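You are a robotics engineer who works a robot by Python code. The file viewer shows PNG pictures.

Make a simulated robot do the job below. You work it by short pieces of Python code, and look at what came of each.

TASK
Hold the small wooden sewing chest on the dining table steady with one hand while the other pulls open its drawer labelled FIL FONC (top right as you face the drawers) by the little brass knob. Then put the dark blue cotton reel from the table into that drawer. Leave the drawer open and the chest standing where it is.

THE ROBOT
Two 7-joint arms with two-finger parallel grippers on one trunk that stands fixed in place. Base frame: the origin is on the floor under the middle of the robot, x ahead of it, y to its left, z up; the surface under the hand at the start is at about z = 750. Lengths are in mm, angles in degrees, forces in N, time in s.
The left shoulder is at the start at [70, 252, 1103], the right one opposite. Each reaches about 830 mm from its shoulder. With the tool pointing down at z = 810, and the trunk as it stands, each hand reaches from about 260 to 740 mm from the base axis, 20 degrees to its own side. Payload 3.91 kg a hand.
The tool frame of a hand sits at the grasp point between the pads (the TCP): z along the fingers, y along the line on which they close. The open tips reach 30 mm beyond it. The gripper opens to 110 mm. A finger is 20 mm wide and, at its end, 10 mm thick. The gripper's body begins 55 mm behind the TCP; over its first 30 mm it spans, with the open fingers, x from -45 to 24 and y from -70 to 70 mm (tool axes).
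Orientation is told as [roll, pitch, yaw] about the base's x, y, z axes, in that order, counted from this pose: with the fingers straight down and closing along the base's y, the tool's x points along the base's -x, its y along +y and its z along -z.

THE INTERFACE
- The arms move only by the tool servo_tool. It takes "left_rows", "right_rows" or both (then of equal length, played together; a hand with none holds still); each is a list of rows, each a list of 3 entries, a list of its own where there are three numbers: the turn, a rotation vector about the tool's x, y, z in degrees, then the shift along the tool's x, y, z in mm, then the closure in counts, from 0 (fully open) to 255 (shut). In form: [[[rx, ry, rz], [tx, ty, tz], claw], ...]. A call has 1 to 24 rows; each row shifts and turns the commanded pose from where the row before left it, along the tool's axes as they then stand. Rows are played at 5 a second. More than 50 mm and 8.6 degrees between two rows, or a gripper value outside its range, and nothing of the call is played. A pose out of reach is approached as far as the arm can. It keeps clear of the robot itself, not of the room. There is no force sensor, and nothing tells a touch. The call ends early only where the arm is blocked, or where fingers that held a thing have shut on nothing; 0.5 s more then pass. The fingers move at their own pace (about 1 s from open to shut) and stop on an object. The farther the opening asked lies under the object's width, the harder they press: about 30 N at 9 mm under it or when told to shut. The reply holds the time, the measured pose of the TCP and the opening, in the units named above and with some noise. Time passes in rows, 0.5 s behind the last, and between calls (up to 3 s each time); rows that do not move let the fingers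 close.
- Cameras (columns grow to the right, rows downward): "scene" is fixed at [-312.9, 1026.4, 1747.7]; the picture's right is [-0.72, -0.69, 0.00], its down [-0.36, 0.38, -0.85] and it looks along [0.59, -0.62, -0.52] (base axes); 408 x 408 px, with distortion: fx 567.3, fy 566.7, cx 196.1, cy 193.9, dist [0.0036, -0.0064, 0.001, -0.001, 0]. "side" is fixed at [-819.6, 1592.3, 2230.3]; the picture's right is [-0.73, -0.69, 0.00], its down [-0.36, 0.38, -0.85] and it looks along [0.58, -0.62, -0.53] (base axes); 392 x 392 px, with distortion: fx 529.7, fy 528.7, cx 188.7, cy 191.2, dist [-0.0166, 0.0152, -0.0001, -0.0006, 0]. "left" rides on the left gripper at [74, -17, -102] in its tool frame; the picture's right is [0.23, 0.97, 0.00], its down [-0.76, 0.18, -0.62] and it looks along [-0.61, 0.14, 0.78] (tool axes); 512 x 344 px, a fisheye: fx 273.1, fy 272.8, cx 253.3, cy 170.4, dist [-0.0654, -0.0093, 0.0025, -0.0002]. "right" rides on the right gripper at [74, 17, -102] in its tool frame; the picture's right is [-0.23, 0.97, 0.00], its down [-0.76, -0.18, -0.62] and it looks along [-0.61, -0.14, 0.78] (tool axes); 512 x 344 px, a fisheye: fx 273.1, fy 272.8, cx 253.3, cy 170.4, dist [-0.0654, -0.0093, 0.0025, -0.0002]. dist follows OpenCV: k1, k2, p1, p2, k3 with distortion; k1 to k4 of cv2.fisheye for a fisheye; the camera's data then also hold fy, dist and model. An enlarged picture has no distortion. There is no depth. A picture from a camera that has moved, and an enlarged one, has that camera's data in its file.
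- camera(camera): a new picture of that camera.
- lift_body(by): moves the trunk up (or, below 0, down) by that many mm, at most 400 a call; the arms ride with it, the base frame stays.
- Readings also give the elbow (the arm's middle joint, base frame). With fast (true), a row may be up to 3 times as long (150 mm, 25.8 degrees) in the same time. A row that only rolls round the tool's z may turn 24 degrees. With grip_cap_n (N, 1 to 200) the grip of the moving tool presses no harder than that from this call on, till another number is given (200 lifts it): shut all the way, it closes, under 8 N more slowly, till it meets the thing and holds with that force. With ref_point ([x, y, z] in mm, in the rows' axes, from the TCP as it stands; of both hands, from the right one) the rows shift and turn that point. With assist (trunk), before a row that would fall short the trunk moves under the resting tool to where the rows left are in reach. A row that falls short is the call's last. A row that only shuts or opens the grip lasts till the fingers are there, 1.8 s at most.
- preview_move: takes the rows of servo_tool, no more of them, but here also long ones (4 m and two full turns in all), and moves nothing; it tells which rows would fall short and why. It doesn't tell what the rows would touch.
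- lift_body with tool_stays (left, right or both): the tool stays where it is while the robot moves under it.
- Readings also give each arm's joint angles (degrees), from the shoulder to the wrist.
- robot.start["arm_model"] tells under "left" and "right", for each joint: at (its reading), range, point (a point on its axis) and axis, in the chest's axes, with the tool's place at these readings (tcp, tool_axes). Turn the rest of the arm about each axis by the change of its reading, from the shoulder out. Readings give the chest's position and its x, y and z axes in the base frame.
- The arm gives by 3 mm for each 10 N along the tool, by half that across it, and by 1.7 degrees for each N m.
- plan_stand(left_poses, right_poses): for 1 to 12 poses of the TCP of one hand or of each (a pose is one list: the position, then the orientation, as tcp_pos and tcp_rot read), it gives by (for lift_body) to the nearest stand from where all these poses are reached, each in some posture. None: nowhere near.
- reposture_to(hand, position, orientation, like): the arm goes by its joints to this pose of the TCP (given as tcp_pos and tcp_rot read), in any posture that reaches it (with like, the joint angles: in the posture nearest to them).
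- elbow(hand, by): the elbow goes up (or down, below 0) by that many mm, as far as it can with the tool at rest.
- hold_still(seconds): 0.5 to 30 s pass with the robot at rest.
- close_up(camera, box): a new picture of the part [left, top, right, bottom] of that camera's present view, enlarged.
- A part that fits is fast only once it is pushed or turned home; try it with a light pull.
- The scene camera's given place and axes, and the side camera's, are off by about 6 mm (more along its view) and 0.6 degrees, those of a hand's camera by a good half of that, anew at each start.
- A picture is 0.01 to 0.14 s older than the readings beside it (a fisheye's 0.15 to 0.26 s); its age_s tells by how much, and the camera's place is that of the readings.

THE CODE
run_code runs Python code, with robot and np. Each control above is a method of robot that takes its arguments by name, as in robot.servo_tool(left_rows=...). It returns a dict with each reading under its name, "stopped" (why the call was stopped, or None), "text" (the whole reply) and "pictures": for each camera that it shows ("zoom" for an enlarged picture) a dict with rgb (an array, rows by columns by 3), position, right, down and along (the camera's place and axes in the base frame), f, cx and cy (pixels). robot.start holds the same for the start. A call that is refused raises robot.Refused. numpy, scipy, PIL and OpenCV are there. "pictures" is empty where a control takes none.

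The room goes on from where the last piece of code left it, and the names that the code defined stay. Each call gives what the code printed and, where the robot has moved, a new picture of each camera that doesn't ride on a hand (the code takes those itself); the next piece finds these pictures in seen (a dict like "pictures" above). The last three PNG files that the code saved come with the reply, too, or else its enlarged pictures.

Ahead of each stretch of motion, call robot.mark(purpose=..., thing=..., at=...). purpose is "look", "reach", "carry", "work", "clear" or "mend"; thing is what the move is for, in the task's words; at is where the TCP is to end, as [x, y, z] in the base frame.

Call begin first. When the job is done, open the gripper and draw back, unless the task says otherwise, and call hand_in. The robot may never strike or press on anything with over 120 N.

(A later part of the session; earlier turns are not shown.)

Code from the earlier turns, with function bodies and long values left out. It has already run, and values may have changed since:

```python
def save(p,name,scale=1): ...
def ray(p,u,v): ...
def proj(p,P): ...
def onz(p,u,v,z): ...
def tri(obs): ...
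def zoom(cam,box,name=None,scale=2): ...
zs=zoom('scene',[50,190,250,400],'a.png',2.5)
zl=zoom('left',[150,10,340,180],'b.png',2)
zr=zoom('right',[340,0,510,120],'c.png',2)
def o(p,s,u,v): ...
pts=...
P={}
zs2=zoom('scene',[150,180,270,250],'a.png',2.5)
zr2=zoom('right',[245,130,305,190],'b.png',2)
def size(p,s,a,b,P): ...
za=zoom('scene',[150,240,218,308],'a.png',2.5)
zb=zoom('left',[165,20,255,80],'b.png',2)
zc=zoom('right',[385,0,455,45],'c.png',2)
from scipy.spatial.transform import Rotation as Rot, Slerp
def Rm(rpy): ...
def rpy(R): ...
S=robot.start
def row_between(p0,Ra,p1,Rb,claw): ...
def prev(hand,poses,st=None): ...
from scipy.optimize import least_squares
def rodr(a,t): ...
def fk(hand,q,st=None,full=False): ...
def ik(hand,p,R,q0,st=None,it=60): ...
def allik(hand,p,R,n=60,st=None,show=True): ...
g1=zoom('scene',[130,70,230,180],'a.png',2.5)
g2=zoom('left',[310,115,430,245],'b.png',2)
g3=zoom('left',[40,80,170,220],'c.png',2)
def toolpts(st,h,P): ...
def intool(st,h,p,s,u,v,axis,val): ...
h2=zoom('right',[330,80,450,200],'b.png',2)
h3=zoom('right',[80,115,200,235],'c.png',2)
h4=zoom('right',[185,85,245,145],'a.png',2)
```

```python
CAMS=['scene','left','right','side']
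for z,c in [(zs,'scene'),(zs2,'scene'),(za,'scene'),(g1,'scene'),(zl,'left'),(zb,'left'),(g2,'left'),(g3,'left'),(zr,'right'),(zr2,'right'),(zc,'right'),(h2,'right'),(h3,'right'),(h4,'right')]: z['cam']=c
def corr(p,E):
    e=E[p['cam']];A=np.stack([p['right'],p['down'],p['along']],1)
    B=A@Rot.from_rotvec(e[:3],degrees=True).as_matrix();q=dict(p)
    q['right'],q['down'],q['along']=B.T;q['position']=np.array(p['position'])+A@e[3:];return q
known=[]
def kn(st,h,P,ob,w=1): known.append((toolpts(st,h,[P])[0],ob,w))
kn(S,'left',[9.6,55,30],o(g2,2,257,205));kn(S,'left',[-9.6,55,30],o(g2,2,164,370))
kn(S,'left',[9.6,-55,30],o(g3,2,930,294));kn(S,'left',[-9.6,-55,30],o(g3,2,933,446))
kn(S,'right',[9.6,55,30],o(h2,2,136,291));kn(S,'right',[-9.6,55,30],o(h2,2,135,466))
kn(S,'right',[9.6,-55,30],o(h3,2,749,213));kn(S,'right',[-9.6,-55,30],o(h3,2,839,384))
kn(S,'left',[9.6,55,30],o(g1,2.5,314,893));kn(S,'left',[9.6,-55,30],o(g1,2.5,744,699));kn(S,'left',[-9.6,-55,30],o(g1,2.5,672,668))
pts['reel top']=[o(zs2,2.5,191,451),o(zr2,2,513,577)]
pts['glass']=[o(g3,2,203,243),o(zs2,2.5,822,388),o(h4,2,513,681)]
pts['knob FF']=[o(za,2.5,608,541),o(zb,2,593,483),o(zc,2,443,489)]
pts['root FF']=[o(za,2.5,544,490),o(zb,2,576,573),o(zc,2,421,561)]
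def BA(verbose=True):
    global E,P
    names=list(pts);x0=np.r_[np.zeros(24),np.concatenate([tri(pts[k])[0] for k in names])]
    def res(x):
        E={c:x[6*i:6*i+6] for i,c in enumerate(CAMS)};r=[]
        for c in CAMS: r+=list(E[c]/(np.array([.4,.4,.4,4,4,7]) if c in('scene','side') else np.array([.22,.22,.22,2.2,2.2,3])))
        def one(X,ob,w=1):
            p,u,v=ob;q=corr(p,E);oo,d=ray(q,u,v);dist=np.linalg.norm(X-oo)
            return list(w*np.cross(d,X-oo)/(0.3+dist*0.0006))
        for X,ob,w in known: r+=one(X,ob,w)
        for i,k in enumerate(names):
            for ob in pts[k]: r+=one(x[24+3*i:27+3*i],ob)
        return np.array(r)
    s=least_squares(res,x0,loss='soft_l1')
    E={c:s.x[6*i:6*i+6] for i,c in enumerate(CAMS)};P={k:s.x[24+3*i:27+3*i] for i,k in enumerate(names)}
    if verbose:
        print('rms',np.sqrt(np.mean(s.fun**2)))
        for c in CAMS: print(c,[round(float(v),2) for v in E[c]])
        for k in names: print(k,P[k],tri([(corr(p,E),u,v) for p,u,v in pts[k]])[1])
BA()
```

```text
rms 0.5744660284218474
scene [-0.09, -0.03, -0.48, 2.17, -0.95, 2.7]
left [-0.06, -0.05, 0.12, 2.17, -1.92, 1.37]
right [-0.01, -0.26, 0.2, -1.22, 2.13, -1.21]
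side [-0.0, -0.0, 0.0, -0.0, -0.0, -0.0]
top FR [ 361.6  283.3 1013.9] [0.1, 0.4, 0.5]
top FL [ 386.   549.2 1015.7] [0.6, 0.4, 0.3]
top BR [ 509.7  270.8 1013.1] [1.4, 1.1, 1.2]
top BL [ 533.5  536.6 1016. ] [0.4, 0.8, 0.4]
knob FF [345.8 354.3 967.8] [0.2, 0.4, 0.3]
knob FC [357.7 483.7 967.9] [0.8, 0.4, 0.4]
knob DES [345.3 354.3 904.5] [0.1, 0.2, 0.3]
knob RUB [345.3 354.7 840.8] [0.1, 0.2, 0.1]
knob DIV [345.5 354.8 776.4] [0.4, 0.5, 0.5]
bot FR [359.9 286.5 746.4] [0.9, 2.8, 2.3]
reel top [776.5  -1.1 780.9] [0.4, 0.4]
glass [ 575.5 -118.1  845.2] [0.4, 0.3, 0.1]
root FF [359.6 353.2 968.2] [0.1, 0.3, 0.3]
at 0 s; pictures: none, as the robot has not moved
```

```python
def setframe():
    global nn,ww,up,CO,CF
    ww=(P['top FL']-P['top FR']+P['top BL']-P['top BR']);ww[2]=0;ww/=np.linalg.norm(ww);up=np.array([0,0,1.]);nn=np.cross(ww,up)
    CO=P['top FR'].copy();CO[2]=0;CF=np.stack([nn,ww,up],1)
setframe();print(np.degrees(np.arctan2(nn[1],nn[0])))
def c2b(v): return CO+np.array(v,float)@CF.T
def b2c(v): return (np.array(v,float)-CO)@CF
for k in P: print(k,b2c(P[k]))
def boxpts(lo,hi,s=6):
    g=[np.linspace(a,b,max(2,int((b-a)/s)+1)) for a,b in zip(lo,hi)];G=np.stack(np.meshgrid(*g),-1).reshape(-1,3)
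    return G[((G==lo)|(G==hi)).any(1)]
def handpts(h,gap):
    g=gap/2;cy=-17 if h=='left' else 17
    return {'fing':np.vstack([boxpts([-10,g,0],[10,g+10,30],3),boxpts([-10,-g-10,0],[10,-g,30],3),boxpts([-10,g,-55],[10,g+14,0],3),boxpts([-10,-g-14,-55],[10,-g,0],3)]),
      'body':boxpts([-24,-54,-110],[24,54,-55],4),'bump':boxpts([-45,-30,-110],[-24,30,-55]),'cam':boxpts([24,cy-22,-135],[95,cy+22,-88]),'wrist':boxpts([-45,-45,-235],[45,45,-110],10)}
def sdbox(X,lo,hi):
    c=(np.array(lo)+hi)/2;e=(np.array(hi)-lo)/2;d=abs(X-c)-e
    return np.linalg.norm(np.maximum(d,0),axis=1)+np.minimum(d.max(1),0)
OBS={'case':([0,0,750],[149,267,1015]),'fronts':([-7,4,755],[0,263,1001]),'kFC':([-26,191,960],[-7,207,976]),'kDES':([-26,61,896],[-7,77,912])}
def clear(h,p,R,gap):
    out={}
    for k,X in handpts(h,gap).items():
        Xc=b2c(p+X@R.T);d={n:sdbox(Xc,*b).min() for n,b in OBS.items()};n=min(d,key=d.get);out[k]=(n,round(float(d[n]),1))
    return out
def claw(g): return 255*(1-g/110)
from math import comb
def bez(C,s):
    C=np.array(C,float);n=len(C)-1;return sum(comb(n,i)*s**i*(1-s)**(n-i)*C[i] for i in range(n+1))
def ease(n,a=.25,b=.3):
    t=(np.arange(n)+.5)/n;v=np.minimum(1,np.minimum(t/a if a else 1,(1-t)/b if b else 1));return np.cumsum(v)/v.sum()
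CMD={h:[np.array(S[h+'_tcp_pos']),Rm(S[h+'_tcp_rot']),0] for h in('left','right')}
def path(start,ctrl,R1,c1,n,a=.25,b=.3,rs=(0,1),cs=(0,1)):
    p0,Ra,c0=start;rv=Rot.from_matrix(Ra.T@R1).as_rotvec();out=[]
    for s in ease(n,a,b):
        u=np.clip((s-rs[0])/(rs[1]-rs[0]),0,1);v=np.clip((s-cs[0])/(cs[1]-cs[0]),0,1)
        out.append([bez([p0]+list(ctrl),s),Ra@Rot.from_rotvec(rv*u).as_matrix(),c0+(c1-c0)*v])
    return out
def torows(start,W):
    rows=[];p,R,_=start
    for q,Rb,c in W: rows.append(row_between(p,R,q,Rb,c));p,R=q,Rb
    return rows
def mx(rows): return round(max(np.linalg.norm(r[0]) for r in rows),1),round(max(np.linalg.norm(r[1]) for r in rows),1)
def Rknob(th,ph):
    th,ph=np.radians([th,ph]);z=np.sin(th)*nn+np.cos(th)*(-np.sin(ph)*ww-np.cos(ph)*up);y=np.cos(ph)*ww-np.sin(ph)*up
    return np.stack([np.cross(y,z),y,z],1)
for th,ph in ((28,50),(30,55),(25,45)):
    RK=Rknob(th,ph);pk=P['knob FF']-RK@[-1.5,0,22.5];pre=pk-RK[:,2]*42
    WL=path(CMD['left'],[pre-RK[:,2]*50+[0,0,50],pre],RK,claw(42),16)
    rows=torows(CMD['left'],WL+[[pk,RK,claw(42)],[pk-nn*50,RK,255],[pk-nn*110,RK,255]])
    print(th,ph,rpy(RK),mx(rows[:16]),robot.preview_move(left_rows=rows)['text'],clear('left',pk,RK,42))
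for pitch,yaw,w in ((-55,80,50),(-50,80,45),(-50,75,40),(-55,70,45),(-52,82,45),(-48,80,35)):
    RH=Rm([0,pitch,yaw]);ph_=c2b([100,w,1015])-RH@[10,0,30];preh=ph_+[0,-8,22]
    WR=path(CMD['right'],[[430,110,1220],preh+[0,-60,50],preh],RH,claw(36),16)
    rows=torows(CMD['right'],WR+[[ph_+[0,3,-8],RH,claw(36)]])
    print(pitch,yaw,w,ph_,ph_-190*RH[:,2],mx(rows[:16]),robot.preview_move(right_rows=rows)['text'],clear('right',ph_,RH,36))
```

```text
-5.172659811279952
top FR [   0.     0.  1013.9]
top FL [   0.3  266.9 1015.7]
top BR [ 148.6    0.9 1013.1]
top BL [ 148.3  267.7 1016. ]
knob FF [-22.2  69.2 967.8]
knob FC [-21.9 199.2 967.9]
knob DES [-22.7  69.2 904.5]
knob RUB [-22.6  69.6 840.8]
knob DIV [-22.5  69.7 776.4]
bot FR [ -2.    3.  746.4]
reel top [ 438.9 -245.9  780.9]
glass [ 249.3 -380.5  845.2]
root FF [ -8.3  69.4 968.2]
28 50 [-53.5 -17.6  17. ] (np.float64(4.8), np.float64(35.6)) every row is in reach {'fing': ('fronts', 4.1), 'body': ('kFC', 27.2), 'bump': ('fronts', 13.2), 'cam': ('fronts', 91.3), 'wrist': ('fronts', 44.1)}
30 55 [-58.8 -16.7  20.1] (np.float64(5.3), np.float64(36.6)) every row is in reach {'fing': ('fronts', 4.1), 'body': ('kFC', 28.0), 'bump': ('fronts', 16.2), 'cam': ('fronts', 93.1), 'wrist': ('kFC', 41.4)}
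25 45 [-47.8 -17.4  13.1] (np.float64(4.4), np.float64(34.6)) every row is in reach {'fing': ('fronts', 4.3), 'body': ('fronts', 27.5), 'bump': ('fronts', 11.9), 'cam': ('fronts', 89.0), 'wrist': ('case', 43.1)}
-55 80 50 [ 462.4  305.6 1040.4] [ 435.4  152.3 1149.4] (np.float64(8.1), np.float64(37.0)) every row is in reach {'fing': ('case', 0.0), 'body': ('case', 43.7), 'bump': ('case', 76.6), 'cam': ('case', 74.1), 'wrist': ('case', 95.6)}
-50 80 45 [ 462.4  302.8 1041.9] [ 437.1  159.5 1164.1] (np.float64(7.9), np.float64(36.7)) every row is in reach {'fing': ('case', 0.0), 'body': ('case', 50.2), 'bump': ('case', 80.7), 'cam': ('case', 80.7), 'wrist': ('case', 102.3)}
-50 75 40 [ 460.5  298.2 1041.9] [ 422.8  157.6 1164.1] (np.float64(7.6), np.float64(36.4)) every row is in reach {'fing': ('case', 0.0), 'body': ('case', 50.0), 'bump': ('case', 80.7), 'cam': ('case', 81.0), 'wrist': ('case', 102.1)}
-55 70 45 [ 458.8  301.4 1040.4] [ 405.6  155.2 1149.4] (np.float64(7.5), np.float64(36.6)) every row is in reach {'fing': ('case', 0.0), 'body': ('case', 40.7), 'bump': ('case', 76.6), 'cam': ('case', 69.8), 'wrist': ('case', 90.0)}
-52 82 45 [ 462.8  301.8 1041.3] [ 442.   153.6 1158.3] (np.float64(8.1), np.float64(36.7)) right hand would fall short: row 16 (row 16: joint 7 at its end (1 is at the shoulder); short by 4.0 mm and 1.0 degrees; another posture of the arm reaches the last pose; with assist the robot looks for a place from which the rows are in reach) {'fing': ('case', -0.0), 'body': ('case', 49.8), 'bump': ('case', 79.1), 'cam': ('case', 80.9), 'wrist': ('case', 102.8)}
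-48 80 35 [ 461.6  293.8 1042.5] [ 437.1  154.8 1169.6] (np.float64(7.8), np.float64(36.2)) every row is in reach {'fing': ('case', 0.0), 'body': ('case', 56.8), 'bump': ('case', 82.2), 'cam': ('case', 89.3), 'wrist': ('case', 110.9)}
at 0 s; pictures: scene, side
```

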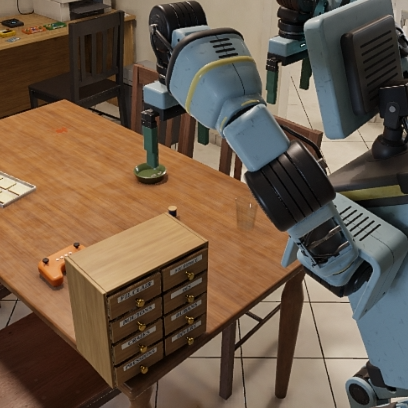

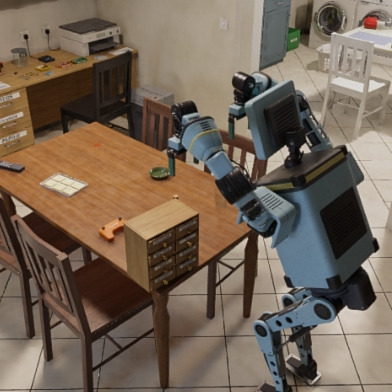

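```python
RK=Rknob(28,50);pk=P['knob FF']-RK@[-1.5,0,22.5];pre=pk-RK[:,2]*42
WL=path(CMD['left'],[pre-RK[:,2]*50+[0,0,50],pre],RK,claw(42),16)
RH=Rm([0,-52,72]);ph_=c2b([100,43,1015])-RH@[10,0,30];preh=ph_+[-2,-7,20]
WR=path(CMD['right'],[[430,110,1220],preh+[0,-60,50],preh],RH,claw(36),16)
rl,rr=torows(CMD['left'],WL),torows(CMD['right'],WR)
print(mx(rl),mx(rr),robot.preview_move(left_rows=rl,right_rows=rr)['text'])
for a,b in zip(WL,WR): print(a[0],min(clear('left',a[0],a[1],110*(1-a[2]/255)).values(),key=lambda v:v[1]),b[0],min(clear('right',b[0],b[1],110*(1-b[2]/255)).values(),key=lambda v:v[1]))
def sub(W): return W[1::2]
rl2=torows(CMD['left'],sub(WL)+[[pk,RK,100],[pk-nn*50,RK,255],[pk-nn*110,RK,255]])
rr2=torows(CMD['right'],sub(WR)+[[ph_+[1,3,-8],RH,170]]*3)
print(robot.preview_move(left_rows=rl2,right_rows=rr2)['text'])
for pitch,yaw in ((-50,20),(-55,20),(-50,10),(-55,10),(-60,15)):
    RG=Rm([0,pitch,yaw]);pg=np.array([775,0,778])-RG[:,2]*22;RD=Rm([0,-60,85])
    W=sub(WR)+[[np.array([480,200,1070]),Rm([0,-52,60]),150],[np.array([620,60,950]),Rm([0,pitch,35]),150],[pg-RG[:,2]*50,RG,150],[pg,RG,150],[pg+[-20,0,60],RG,255],[np.array([520,130,1020]),Rm([0,-55,50]),255],[np.array([330,260,1060]),Rm([0,-60,80]),255],[np.array([312,320,1050]),RD,255],[np.array([312,320,993]),RD,255]]
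    print(pitch,yaw,robot.preview_move(right_rows=torows(CMD['right'],W))['text'])
```

```text
(np.float64(4.8), np.float64(35.6)) (np.float64(7.5), np.float64(36.7)) every row is in reach
[ 315.4  414.  1318.3] ('case', 277.0) [ 364.7   36.3 1309.2] ('case', 320.3)
[ 314.3  415.3 1303. ] ('case', 261.6) [ 371.    43.9 1300.2] ('case', 309.6)
[ 312.7  417.3 1278.3] ('case', 235.3) [ 381.    57.2 1285. ] ('case', 291.5)
[ 310.7  419.5 1245.2] ('case', 200.6) [ 393.9   76.8 1263.4] ('case', 265.4)
[ 309.1  421.2 1209.7] ('case', 164.3) [ 407.1  100.5 1238.7] ('case', 234.9)
[ 308.   422.  1176.6] ('case', 131.6) [ 418.6  124.9 1214.1] ('case', 203.4)
[ 307.4  422.  1145.9] ('case', 102.8) [ 428.5  149.8 1189.9] ('case', 172.0)
[ 307.5  421.1 1117.6] ('case', 78.5) [ 436.9  174.6 1166.4] ('case', 141.3)
[ 308.1  419.3 1091.8] ('case', 59.8) [ 443.8  199.  1143.9] ('case', 112.0)
[ 309.2  416.7 1068.4] ('fronts', 46.5) [ 449.3  222.6 1122.7] ('case', 85.2)
[ 311.   413.2 1047.3] ('fronts', 36.8) [ 453.3  244.8 1103. ] ('case', 61.9)
[ 313.1  409.1 1029.8] ('fronts', 32.1) [ 455.9  264.1 1086.3] ('case', 41.8)
[ 315.1  405.4 1017.7] ('fronts', 28.7) [ 457.1  277.8 1074.6] ('case', 30.8)
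[ 316.8  402.5 1009.8] ('fronts', 26.0) [ 457.6  286.8 1067. ] ('case', 24.5)
[ 317.8  400.7 1005.4] ('fronts', 24.4) [ 457.7  291.9 1062.7] ('case', 21.1)
[ 318.2  400.  1004. ] ('fronts', 23.9) [ 457.7  293.5 1061.3] ('case', 20.0)
every row is in reach
-50 20 every row is in reach
-55 20 every row is in reach
-50 10 every row is in reach
-55 10 every row is in reach
-60 15 right hand would fall short: row 16 (row 16: the arm would meet the robot's body; short by 8.0 mm and 1.0 degrees; another posture of the arm reaches the last pose; with assist the robot looks for a place from which the rows are in reach)
at 0 s; pictures: scene, side
```

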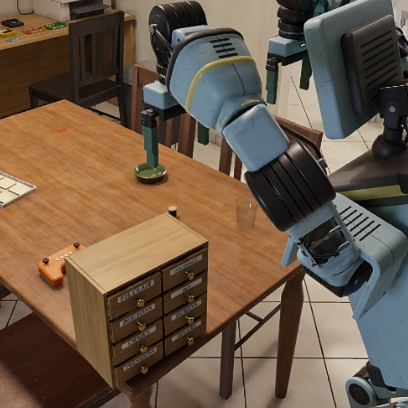

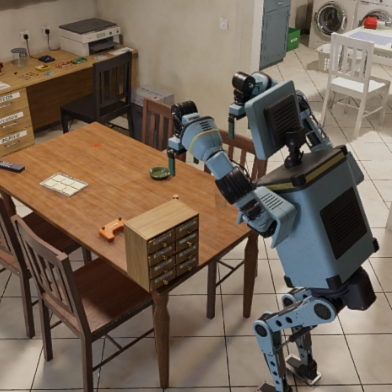

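```python
def go(WL=None,WR=None,**kw):
    global ST
    a={}
    if WL: a['left_rows']=torows(CMD['left'],WL)
    if WR: a['right_rows']=torows(CMD['right'],WR)
    ST=robot.servo_tool(**a,**kw)
    if WL: CMD['left']=list(WL[-1])
    if WR: CMD['right']=list(WR[-1])
    print(ST['text'])
    for h in CMD: print(h,'measured - commanded',np.array(ST[h+'_tcp_pos'])-CMD[h][0],Rot.from_matrix(Rm(ST[h+'_tcp_rot'])@CMD[h][1].T).as_rotvec(degrees=True))
    return ST
def zoom(cam,box,name=None,scale=2):
    z=robot.close_up(camera=cam,box=[int(v) for v in box])['pictures']['zoom'];z['cam']=cam
    if name: save(z,name,scale)
    return z
def cam(c,name=None):
    z=robot.camera(camera=c)['pictures'][c];z['cam']=c
    if name: save(z,name,2)
    return z
robot.mark(purpose='reach',thing='sewing chest (right hand) and the brass knob of drawer FIL FONC (left hand)',at=[float(v) for v in pre])
go(WL,WR)
L1=cam('left','a.png');R1=cam('right','b.png')
```

```text
time: 3.9
left_tcp_pos: [319.9, 400.9, 1005.0]
left_tcp_rot: [-53.7, -17.7, 17.0]
left_finger_gap: 41.3
left_joint angles: [102.3, 120.3, -78.3, 128.4, 147.7, -54.2, -4.9]
left_elbow: [-63.2, 556.5, 1152.9]
right_tcp_pos: [458.4, 294.7, 1060.7]
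right_tcp_rot: [0.2, -52.1, 71.9]
right_finger_gap: 36.1
right_joint angles: [131.9, -11.7, -90.2, 78.4, -99.2, 41.3, -152.0]
right_elbow: [383.4, -156.8, 1172.0]
left joints allow a turn about the tool's z of: [190.0, -190.0]
right joints allow a turn about the tool's z of: [250.0, -10.0]
trunk travel left (down, up): [-368.0, 147.0]
chest position: [52.6, -0.5, 1112.9]
chest axes: [[0.8704, -0.0001, -0.4924], [0.0, 1.0, -0.0001], [0.4924, 0.0001, 0.8704]]
left measured - commanded [1.7 0.9 1. ] [-0.2 -0.2 -0.1]
right measured - commanded [ 0.7  1.2 -0.6] [0.1 0.1 0.1]
at 4 s; pictures: scene, side, a.png, b.png
```

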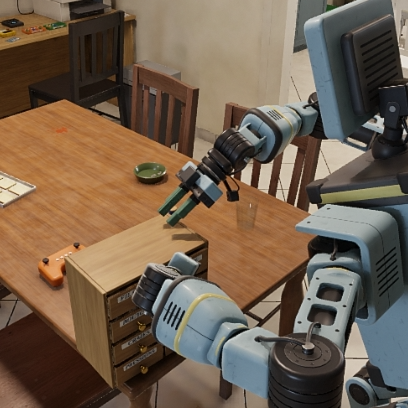

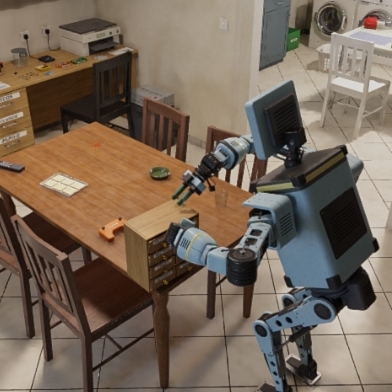

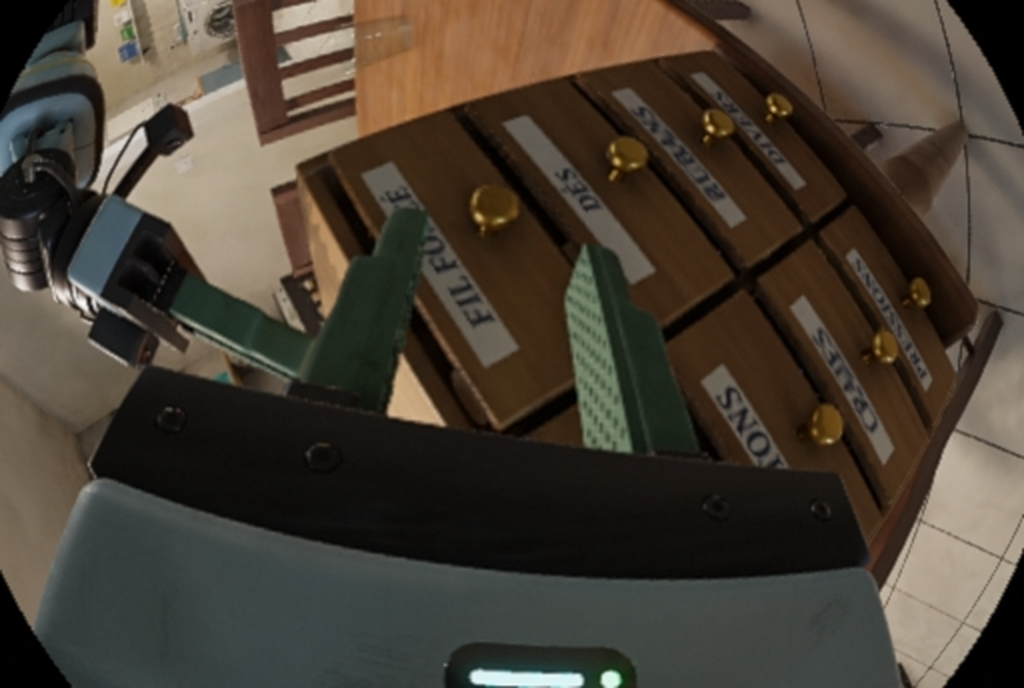

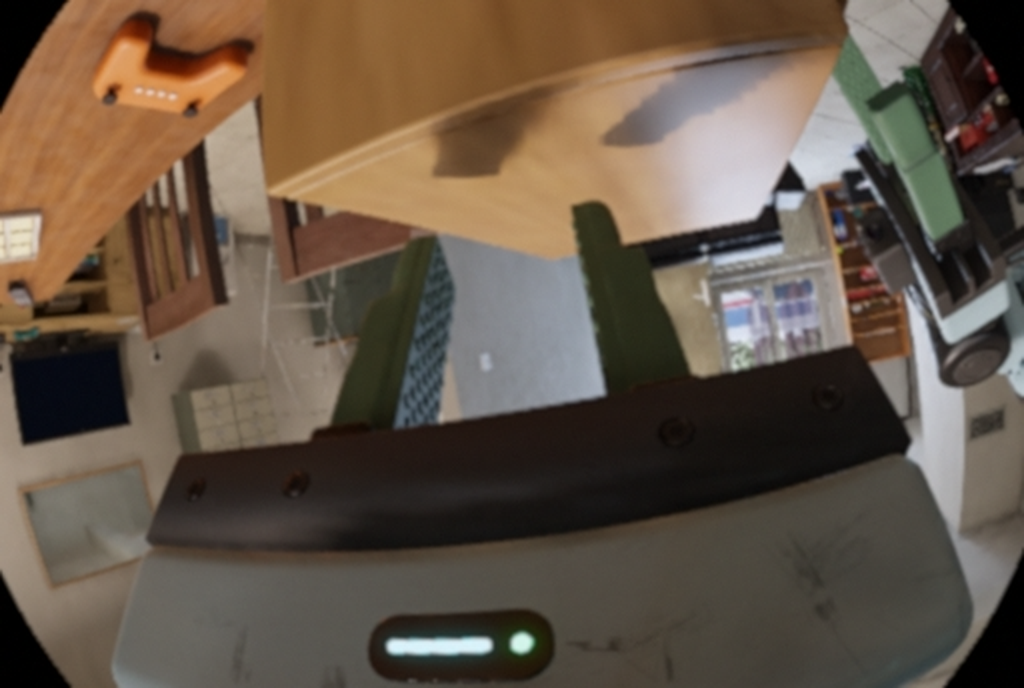

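```python
S1=ST
k1=zoom('left',[195,55,335,165],'a.png',2)
k2=zoom('right',[120,60,300,150],'b.png',2)
k3=zoom('left',[135,55,215,125],'c.png',2)
def pp(p,X,s=2): return (proj(corr(p,E),X)+.5)*s-.5
print(pp(k1,[P['knob FF'],P['root FF'],P['knob DES']]))
print(pp(k2,[P['top BR'],P['top BL']]))
print(pp(k3,[P['top FR']]))
print(k1['position'],k3['position'],L1['position'],toolpts(ST,'left',[[72,-17,-102]]))
```

```text
[[406.5 519.8]
 [379.8 601.3]
 [874.8 312.2]]
[[136.  443.6]
 [893.7 685.1]]
[[267.5 446.6]]
[ 209.8  442.3 1053.1] [ 209.8  442.3 1053.1] [ 209.8  442.3 1053.1] [[ 211.7  443.2 1053.7]]
at 4 s; pictures: a.png, b.png, c.png
```

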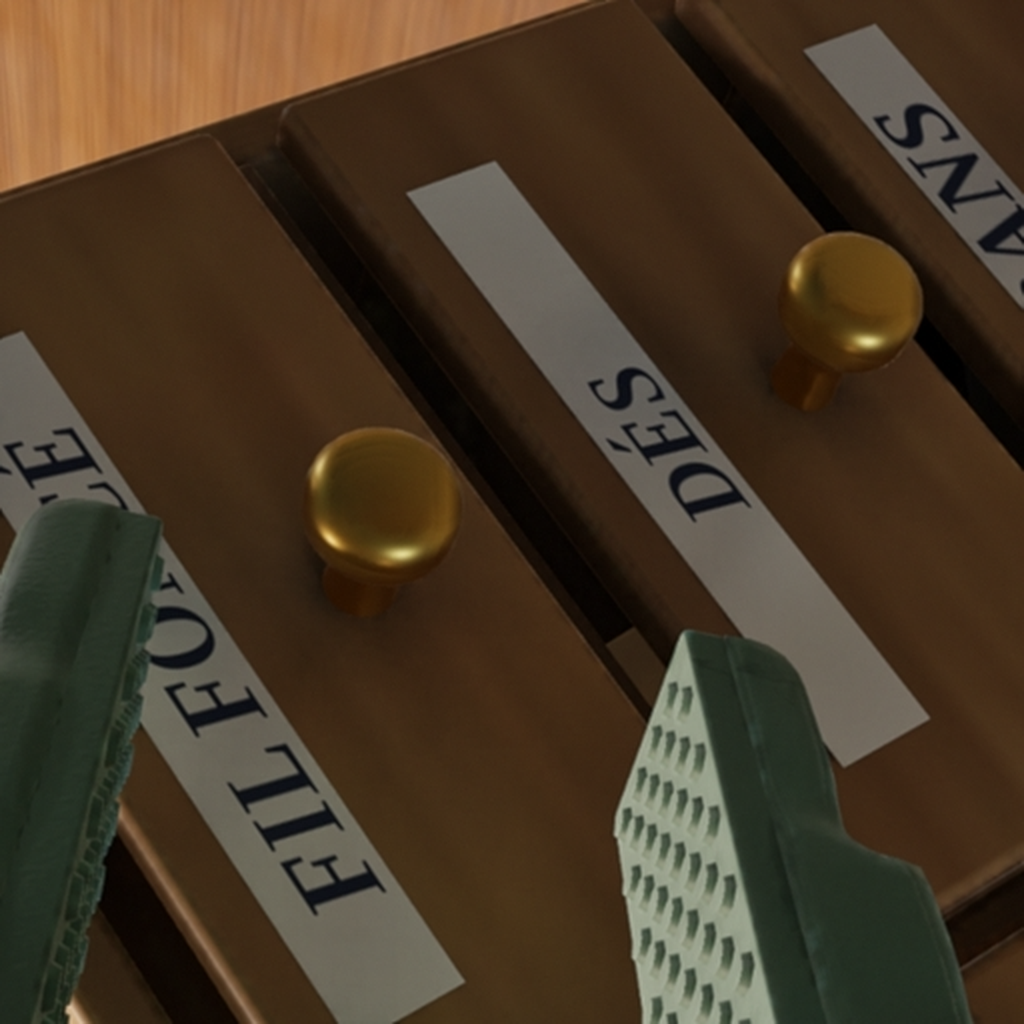

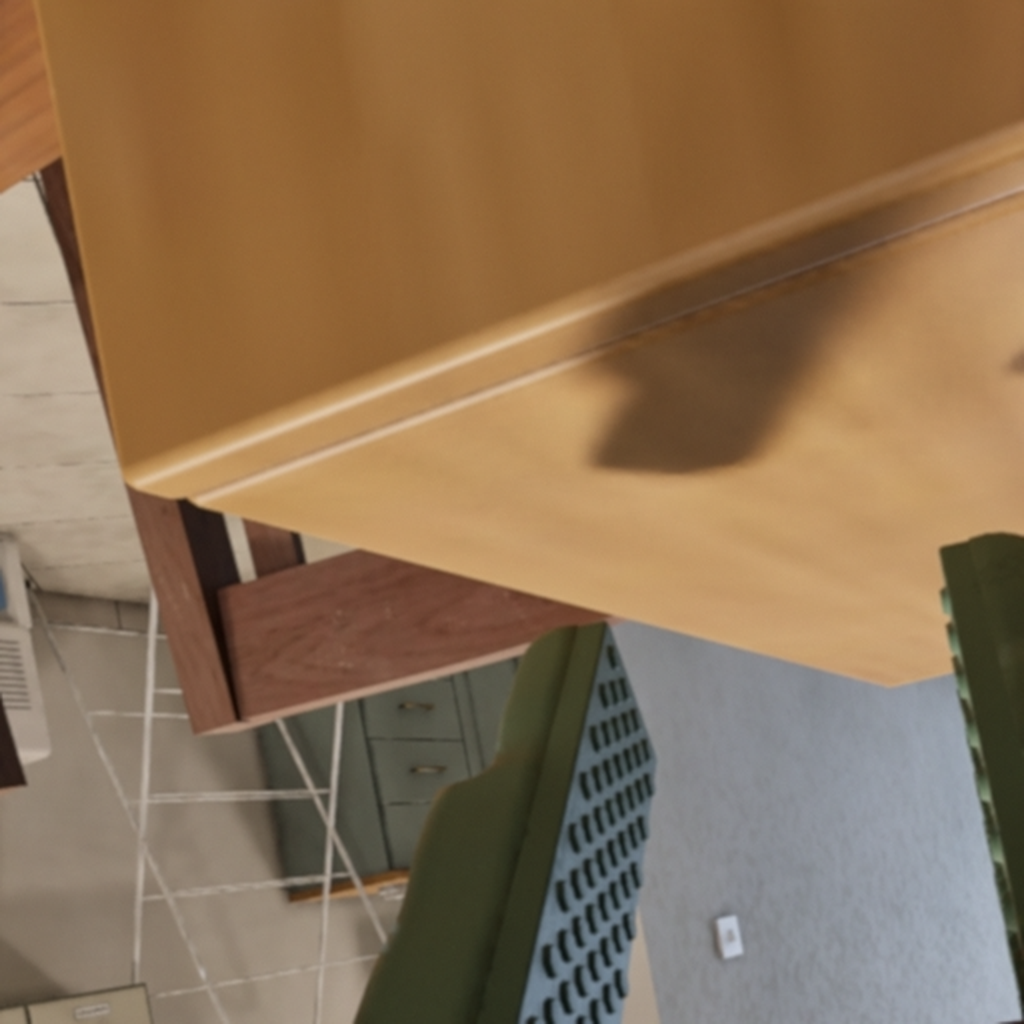

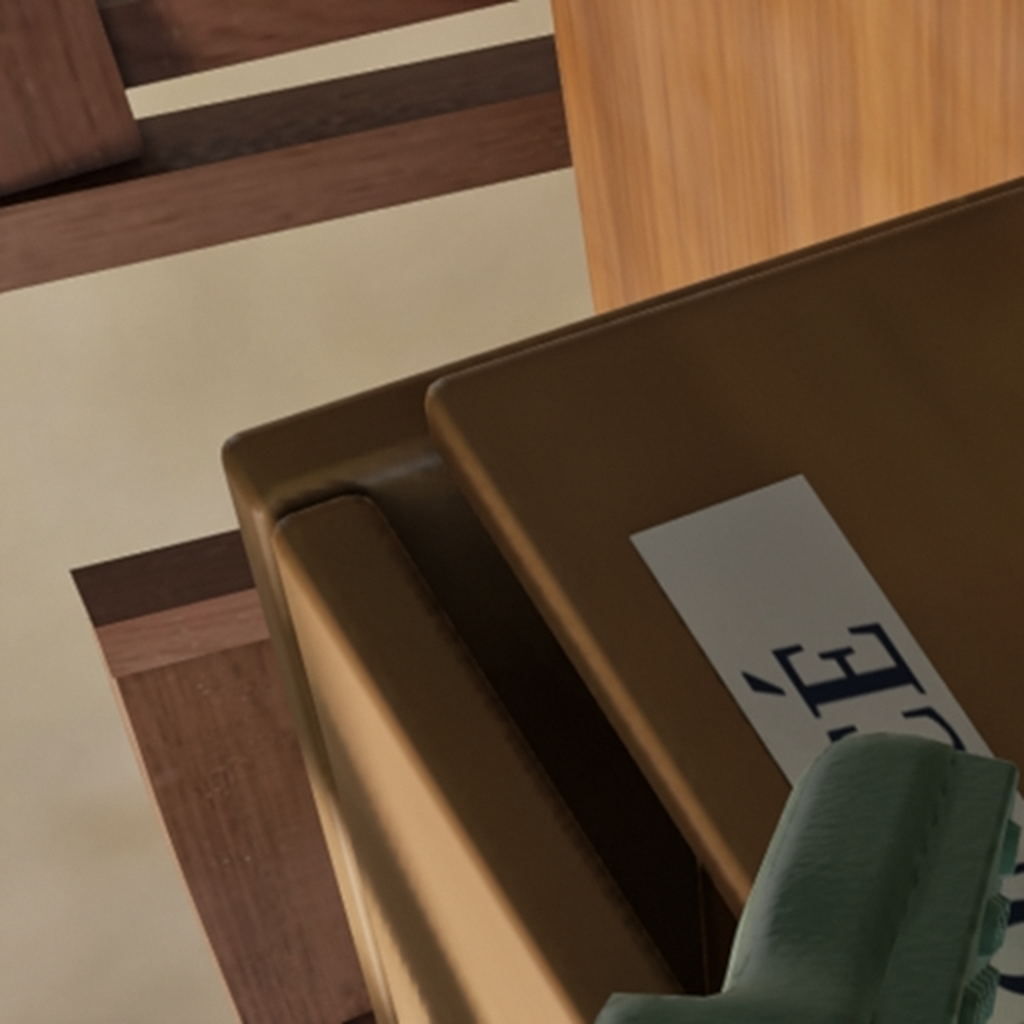

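```python
pts['knob FF'].append(o(k1,2,384,505));pts['root FF'].append(o(k1,2,357,586));pts['knob DES'].append(o(k1,2,851,302))
pts['top BR'].append(o(k2,2,122,483));pts['top BL'].append(o(k2,2,890,687));pts['top FR'].append(o(k3,2,218,440))
pts['knob RUB'].append(o(L1,2,718,123));pts['knob DIV'].append(o(L1,2,779,105))
pts['lab TR']=[o(za,2.5,779,213),o(zb,2,270,519),o(k3,2,629,536)]
pts['lab BR']=[o(za,2.5,778,284),o(zb,2,289,501),o(k3,2,803,474)]
pts['lab BL']=[o(za,2.5,307,532),o(zb,2,825,684),o(k1,2,464,982)]
pts['lab2 TR']=[o(za,2.5,774,560),o(zb,2,355,432),o(k1,2,406,192)]
pts['lab2 BL']=[o(za,2.5,314,881),o(zb,2,845,583),o(k1,2,929,718)]
pts.pop('bot FR')
g=S1['left_finger_gap']/2
kn(S1,'left',[9.6,g,30],o(k1,2,685,629));kn(S1,'left',[-9.6,g,30],o(k1,2,614,819));kn(S1,'left',[9.6,-g,30],o(k1,2,163,519))
g=S1['right_finger_gap']/2
kn(S1,'right',[9.6,g,30],o(k2,2,938,548));kn(S1,'right',[9.6,-g,30],o(k2,2,609,621));kn(S1,'right',[-9.6,-g,30],o(k2,2,655,757))
BA();setframe();print(np.degrees(np.arctan2(nn[1],nn[0])))
for k in P: print(k,b2c(P[k]))
print('knob in tool',Rm(S1['left_tcp_rot']).T@(P['knob FF']-S1['left_tcp_pos']), 'dia',size(corr(k1,E),2,(306,505),(462,505),P['knob FF']))
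```

```text
rms 0.7769578309325412
scene [0.32, 0.22, -0.57, -2.13, 5.37, 8.94]
left [-0.02, -0.55, 0.08, 3.33, -0.93, 1.58]
right [-0.12, -0.4, 0.21, -0.66, 1.84, -1.05]
side [-0.0, -0.0, 0.0, 0.0, -0.0, -0.0]
top FR [ 361.8  281.5 1017.4] [0.3, 0.4, 0.8, 0.6]
top FL [ 387.   546.1 1016.6] [0.9, 0.8, 0.3]
top BR [ 508.8  268.2 1017.5] [1.3, 1.0, 1.5, 0.3]
top BL [ 533.7  533.  1017.3] [0.2, 0.5, 0.4, 0.1]
knob FF [346.6 351.9 969.4] [0.2, 0.2, 0.2, 0.3]
knob FC [358.7 480.8 969.4] [0.6, 0.2, 0.4]
knob DES [346.1 351.8 906.7] [0.3, 0.2, 0.1, 0.5]
knob RUB [345.8 351.2 844.7] [0.4, 0.2, 0.5, 0.7]
knob DIV [346.  350.8 781.7] [1.0, 0.2, 0.8, 1.0]
reel top [771.2  -1.9 790. ] [0.0, 0.0]
glass [ 570.7 -116.2  856.2] [1.1, 0.9, 0.4]
root FF [360.3 350.7 970. ] [0.2, 0.2, 0.2, 0.2]
lab TR [355.7 307.7 998.8] [0.1, 0.1, 0.1]
lab BR [355.9 307.6 985.6] [0.3, 0.2, 0.1]
lab BL [364.3 393.5 985. ] [0.3, 0.2, 0.2]
lab2 TR [355.5 307.6 935.5] [0.2, 0.1, 0.1]
lab2 BL [363.9 393.2 921.9] [0.0, 0.1, 0.1]
-5.408411360278413
top FR [   0.     0.  1017.4]
top FL [   0.2  265.8 1016.6]
top BR [ 147.6    0.6 1017.5]
top BL [ 147.5  266.6 1017.3]
knob FF [-21.8  68.7 969.4]
knob FC [-21.8 198.1 969.4]
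knob DES [-22.2  68.5 906.7]
knob RUB [-22.5  67.9 844.7]
knob DIV [-22.2  67.5 781.7]
reel top [ 434.2 -243.6  790. ]
glass [ 245.5 -376.2  856.2]
root FF [ -8.1  68.8 970. ]
lab TR [ -8.5  25.5 998.8]
lab BR [ -8.3  25.4 985.6]
lab BL [ -8.1 111.8 985. ]
lab2 TR [ -8.7  25.4 935.5]
lab2 BL [ -8.5 111.4 921.9]
knob in tool [ 0.2 -2.3 66.1] dia 15.39627736490738
at 4 s; pictures: none, as the robot has not moved
```

```python
for h in CMD: CMD[h][0]=np.array(S1[h+'_tcp_pos'])
pk=P['knob FF']-RK@[-1.5,0,22.5]
ph_=c2b([100,44,1017.2])-RH@[10,0,30]
hd=RH[:,2]*[1,1,0];hd/=np.linalg.norm(hd)
pp_=ph_+[0,0,-5.5]+hd*1.5
print(ph_,pp_,pk)
p0=CMD['right'][0];c=CMD['right'][2]
WR=[[p0+(pp_-p0)*s,RH,c] for s in (.17,.45,.68,.82,.92,1)]
WL=path(CMD['left'],[pk],RK,claw(34),6)
robot.mark(purpose='reach',thing='top of the sewing chest, to hold it steady (right hand); brass knob of FIL FONC (left hand)',at=[float(v) for v in pk])
go(WL,WR)
k4=zoom('left',[185,60,325,190],'a.png',2)
k5=zoom('right',[170,50,350,170],'b.png',2)
k6=zoom('scene',[130,190,230,290],'c.png',2.5)
print(pp(k4,[P['knob FF'],P['root FF']]))
```

```text
[ 460.1  299.3 1043.5] [ 460.6  300.7 1038. ] [336.  367.6 981.8]
time: 5.6
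left_tcp_pos: [338.0, 367.2, 981.5]
left_tcp_rot: [-53.7, -17.7, 16.9]
left_finger_gap: 35.5
left_joint angles: [99.2, 115.2, -79.3, 132.2, 143.4, -45.2, -1.6]
left_elbow: [-35.2, 565.6, 1145.2]
right_tcp_pos: [460.1, 299.4, 1044.2]
right_tcp_rot: [0.0, -52.7, 71.8]
right_finger_gap: 36.1
right_joint angles: [129.3, -12.4, -90.6, 77.6, -102.4, 40.3, -151.4]
right_elbow: [385.5, -151.1, 1157.7]
left joints allow a turn about the tool's z of: [190.0, -190.0]
right joints allow a turn about the tool's z of: [200.0, -10.0]
trunk travel left (down, up): [-368.0, 147.0]
chest position: [52.7, -0.5, 1111.6]
chest axes: [[0.8703, 0.0002, -0.4924], [0.0, 1.0, 0.0004], [0.4924, -0.0003, 0.8703]]
left measured - commanded [ 2.  -0.4 -0.3] [-0.2 -0.2 -0.2]
right measured - commanded [-0.5 -1.3  6.2] [ 0.7 -0.2 -0.2]
[[481.3 649.4]
 [446.7 730.1]]
at 6 s; pictures: scene, side, a.png, b.png, c.png
```

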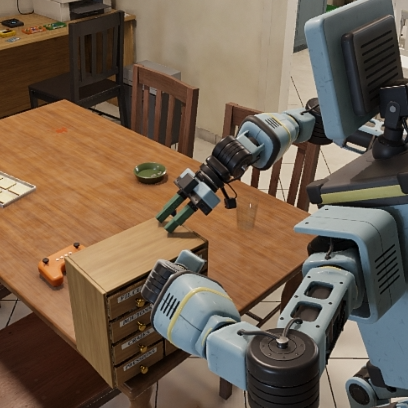

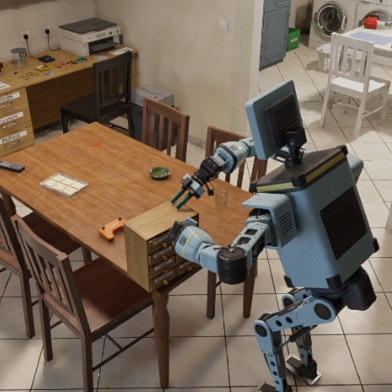

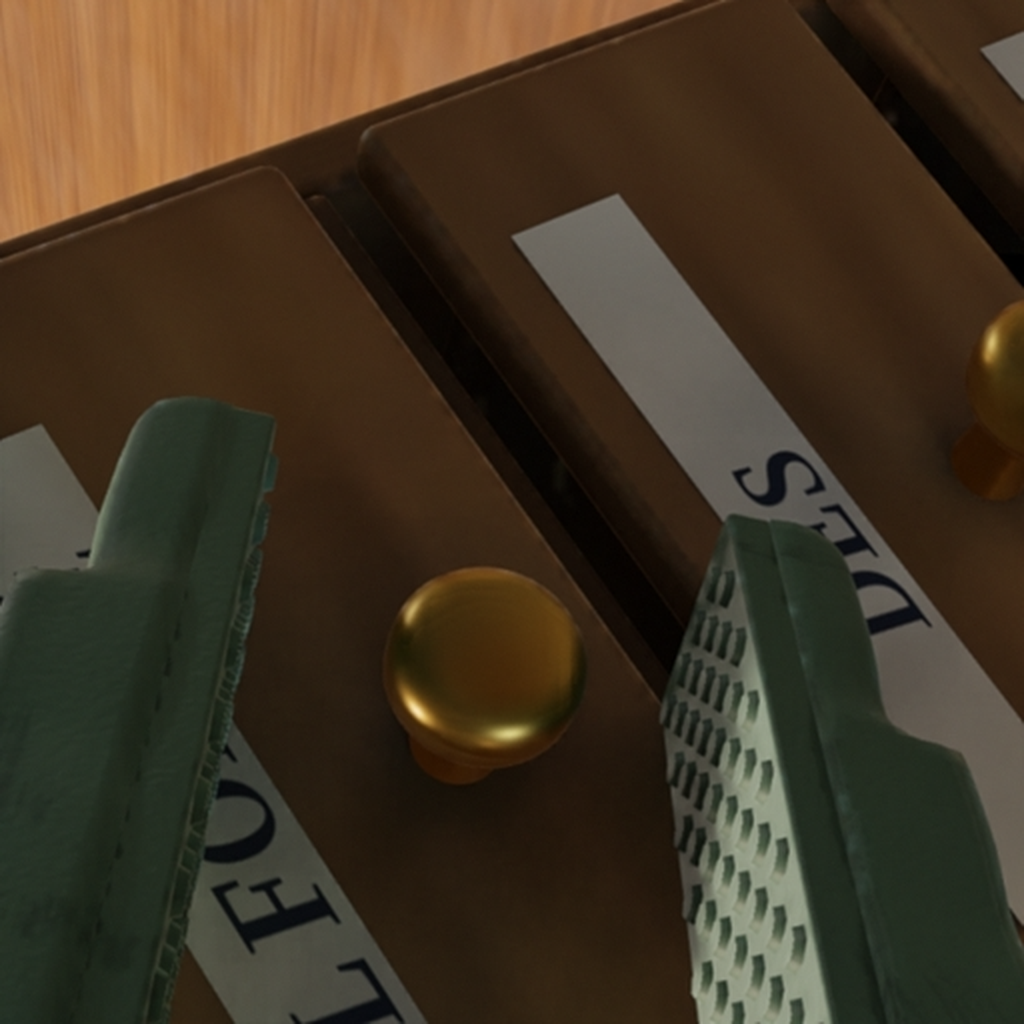

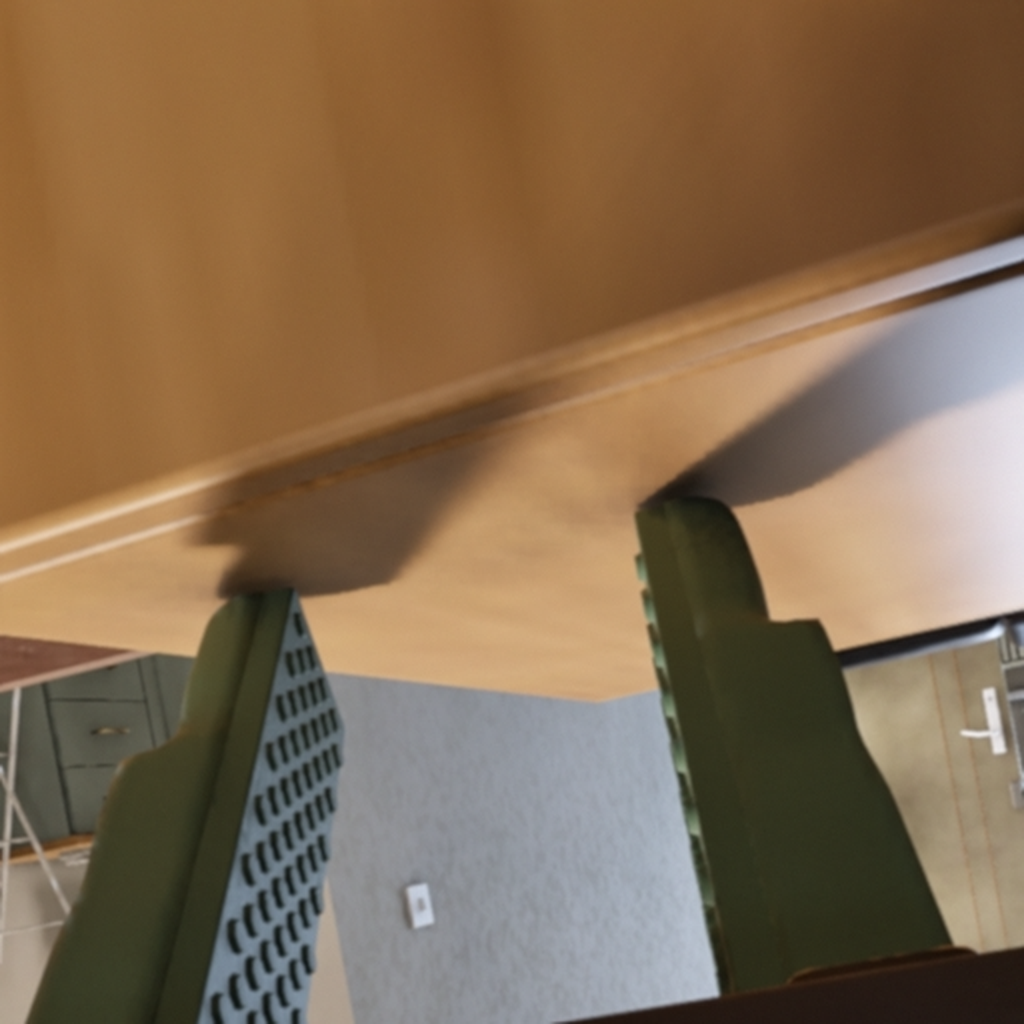

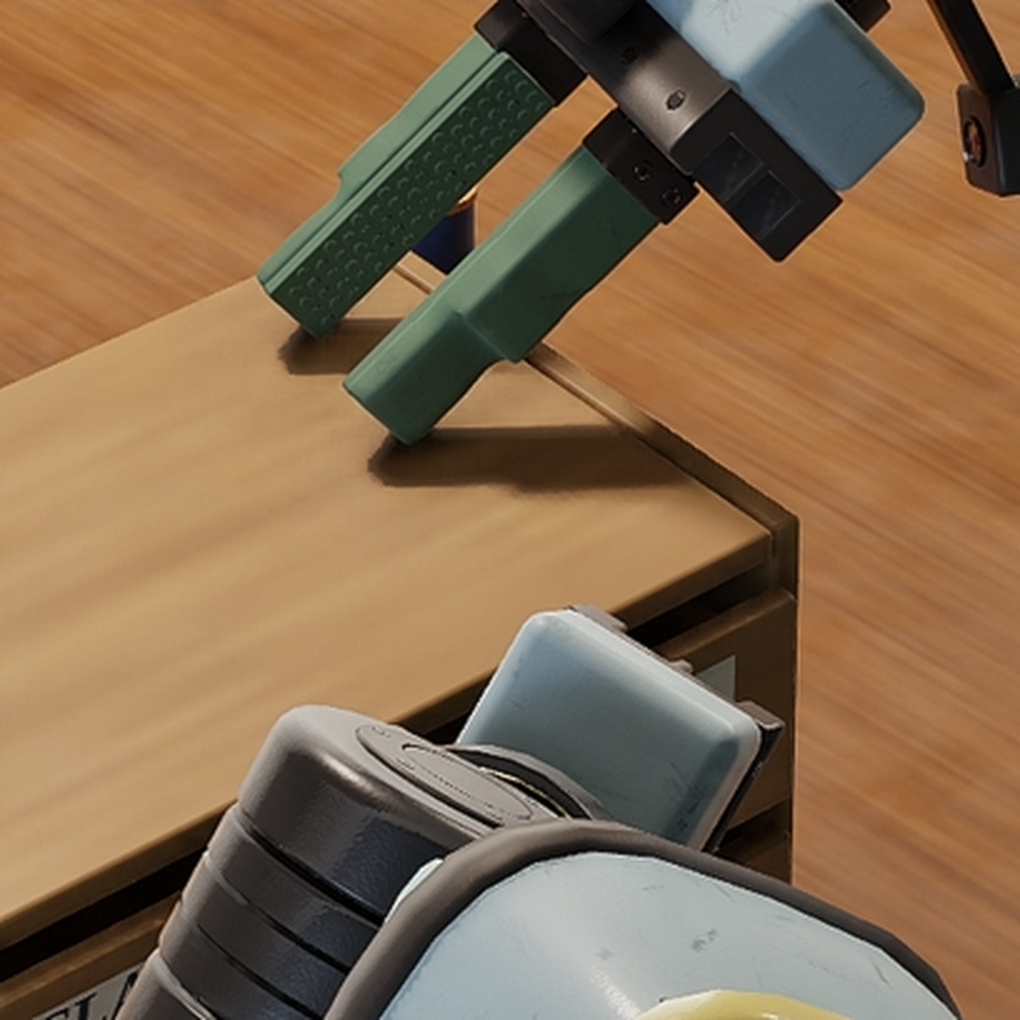

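```python
S2=ST
print('knob in tool',Rm(S2['left_tcp_rot']).T@(P['knob FF']-S2['left_tcp_pos']))
robot.mark(purpose='work',thing='drawer FIL FONC, pulled open by its brass knob',at=[float(v) for v in pk-nn*68])
W=[[pk,RK,255]]
go(WL=W)
S3=ST
if 10<ST['left_finger_gap']<18 and not ST['stopped']:
    go(WL=path(CMD['left'],[pk-nn*68],RK,255,12,a=.4,b=.25))
L2=cam('left','a.png')
k7=zoom('right',[170,50,350,170],'b.png',2)
k8=zoom('scene',[50,190,260,400],'c.png',2.5)
```

```text
knob in tool [ 0.1  0.1 21.2]
time: 6.3
left_tcp_pos: [337.5, 367.6, 980.3]
left_tcp_rot: [-53.5, -17.5, 16.9]
left_finger_gap: 15.0
left_joint angles: [99.2, 115.2, -79.3, 132.1, 143.3, -45.3, -1.5]
left_elbow: [-35.2, 565.6, 1145.2]
right_tcp_pos: [460.2, 299.4, 1044.2]
right_tcp_rot: [0.0, -52.7, 71.8]
right_finger_gap: 36.1
right_joint angles: [129.3, -12.4, -90.6, 77.7, -102.4, 40.3, -151.4]
right_elbow: [385.5, -151.1, 1157.7]
left joints allow a turn about the tool's z of: [190.0, -190.0]
trunk travel left (down, up): [-368.0, 147.0]
chest position: [52.8, -0.2, 1111.5]
chest axes: [[0.8703, 0.0001, -0.4926], [0.0, 1.0, 0.0001], [0.4926, -0.0001, 0.8703]]
left measured - commanded [ 1.5 -0.  -1.5] [-0.   0.1 -0.1]
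right measured - commanded [-0.4 -1.3  6.2] [ 0.7 -0.2 -0.2]
time: 9.0
left_tcp_pos: [267.0, 373.3, 979.4]
left_tcp_rot: [-53.3, -17.7, 16.9]
left_finger_gap: 15.0
left_joint angles: [102.3, 129.4, -85.2, 138.4, 147.0, -50.3, -10.4]
left_elbow: [-110.0, 528.4, 1162.2]
right_tcp_pos: [460.5, 299.8, 1044.2]
right_tcp_rot: [0.0, -52.7, 71.8]
right_finger_gap: 36.1
right_joint angles: [129.3, -12.4, -90.6, 77.6, -102.4, 40.3, -151.4]
right_elbow: [385.5, -151.1, 1157.7]
left joints allow a turn about the tool's z of: [190.0, -200.0]
trunk travel left (down, up): [-368.0, 147.0]
chest position: [51.7, 0.5, 1113.7]
chest axes: [[0.8702, -0.0001, -0.4927], [0.0, 1.0, -0.0002], [0.4927, 0.0002, 0.8702]]
left measured - commanded [-1.3 -0.7 -2.4] [ 0.2 -0.1 -0. ]
right measured - commanded [-0.1 -0.9  6.2] [ 0.7 -0.2 -0.2]
at 9 s; pictures: scene, side, a.png, b.png, c.png
```

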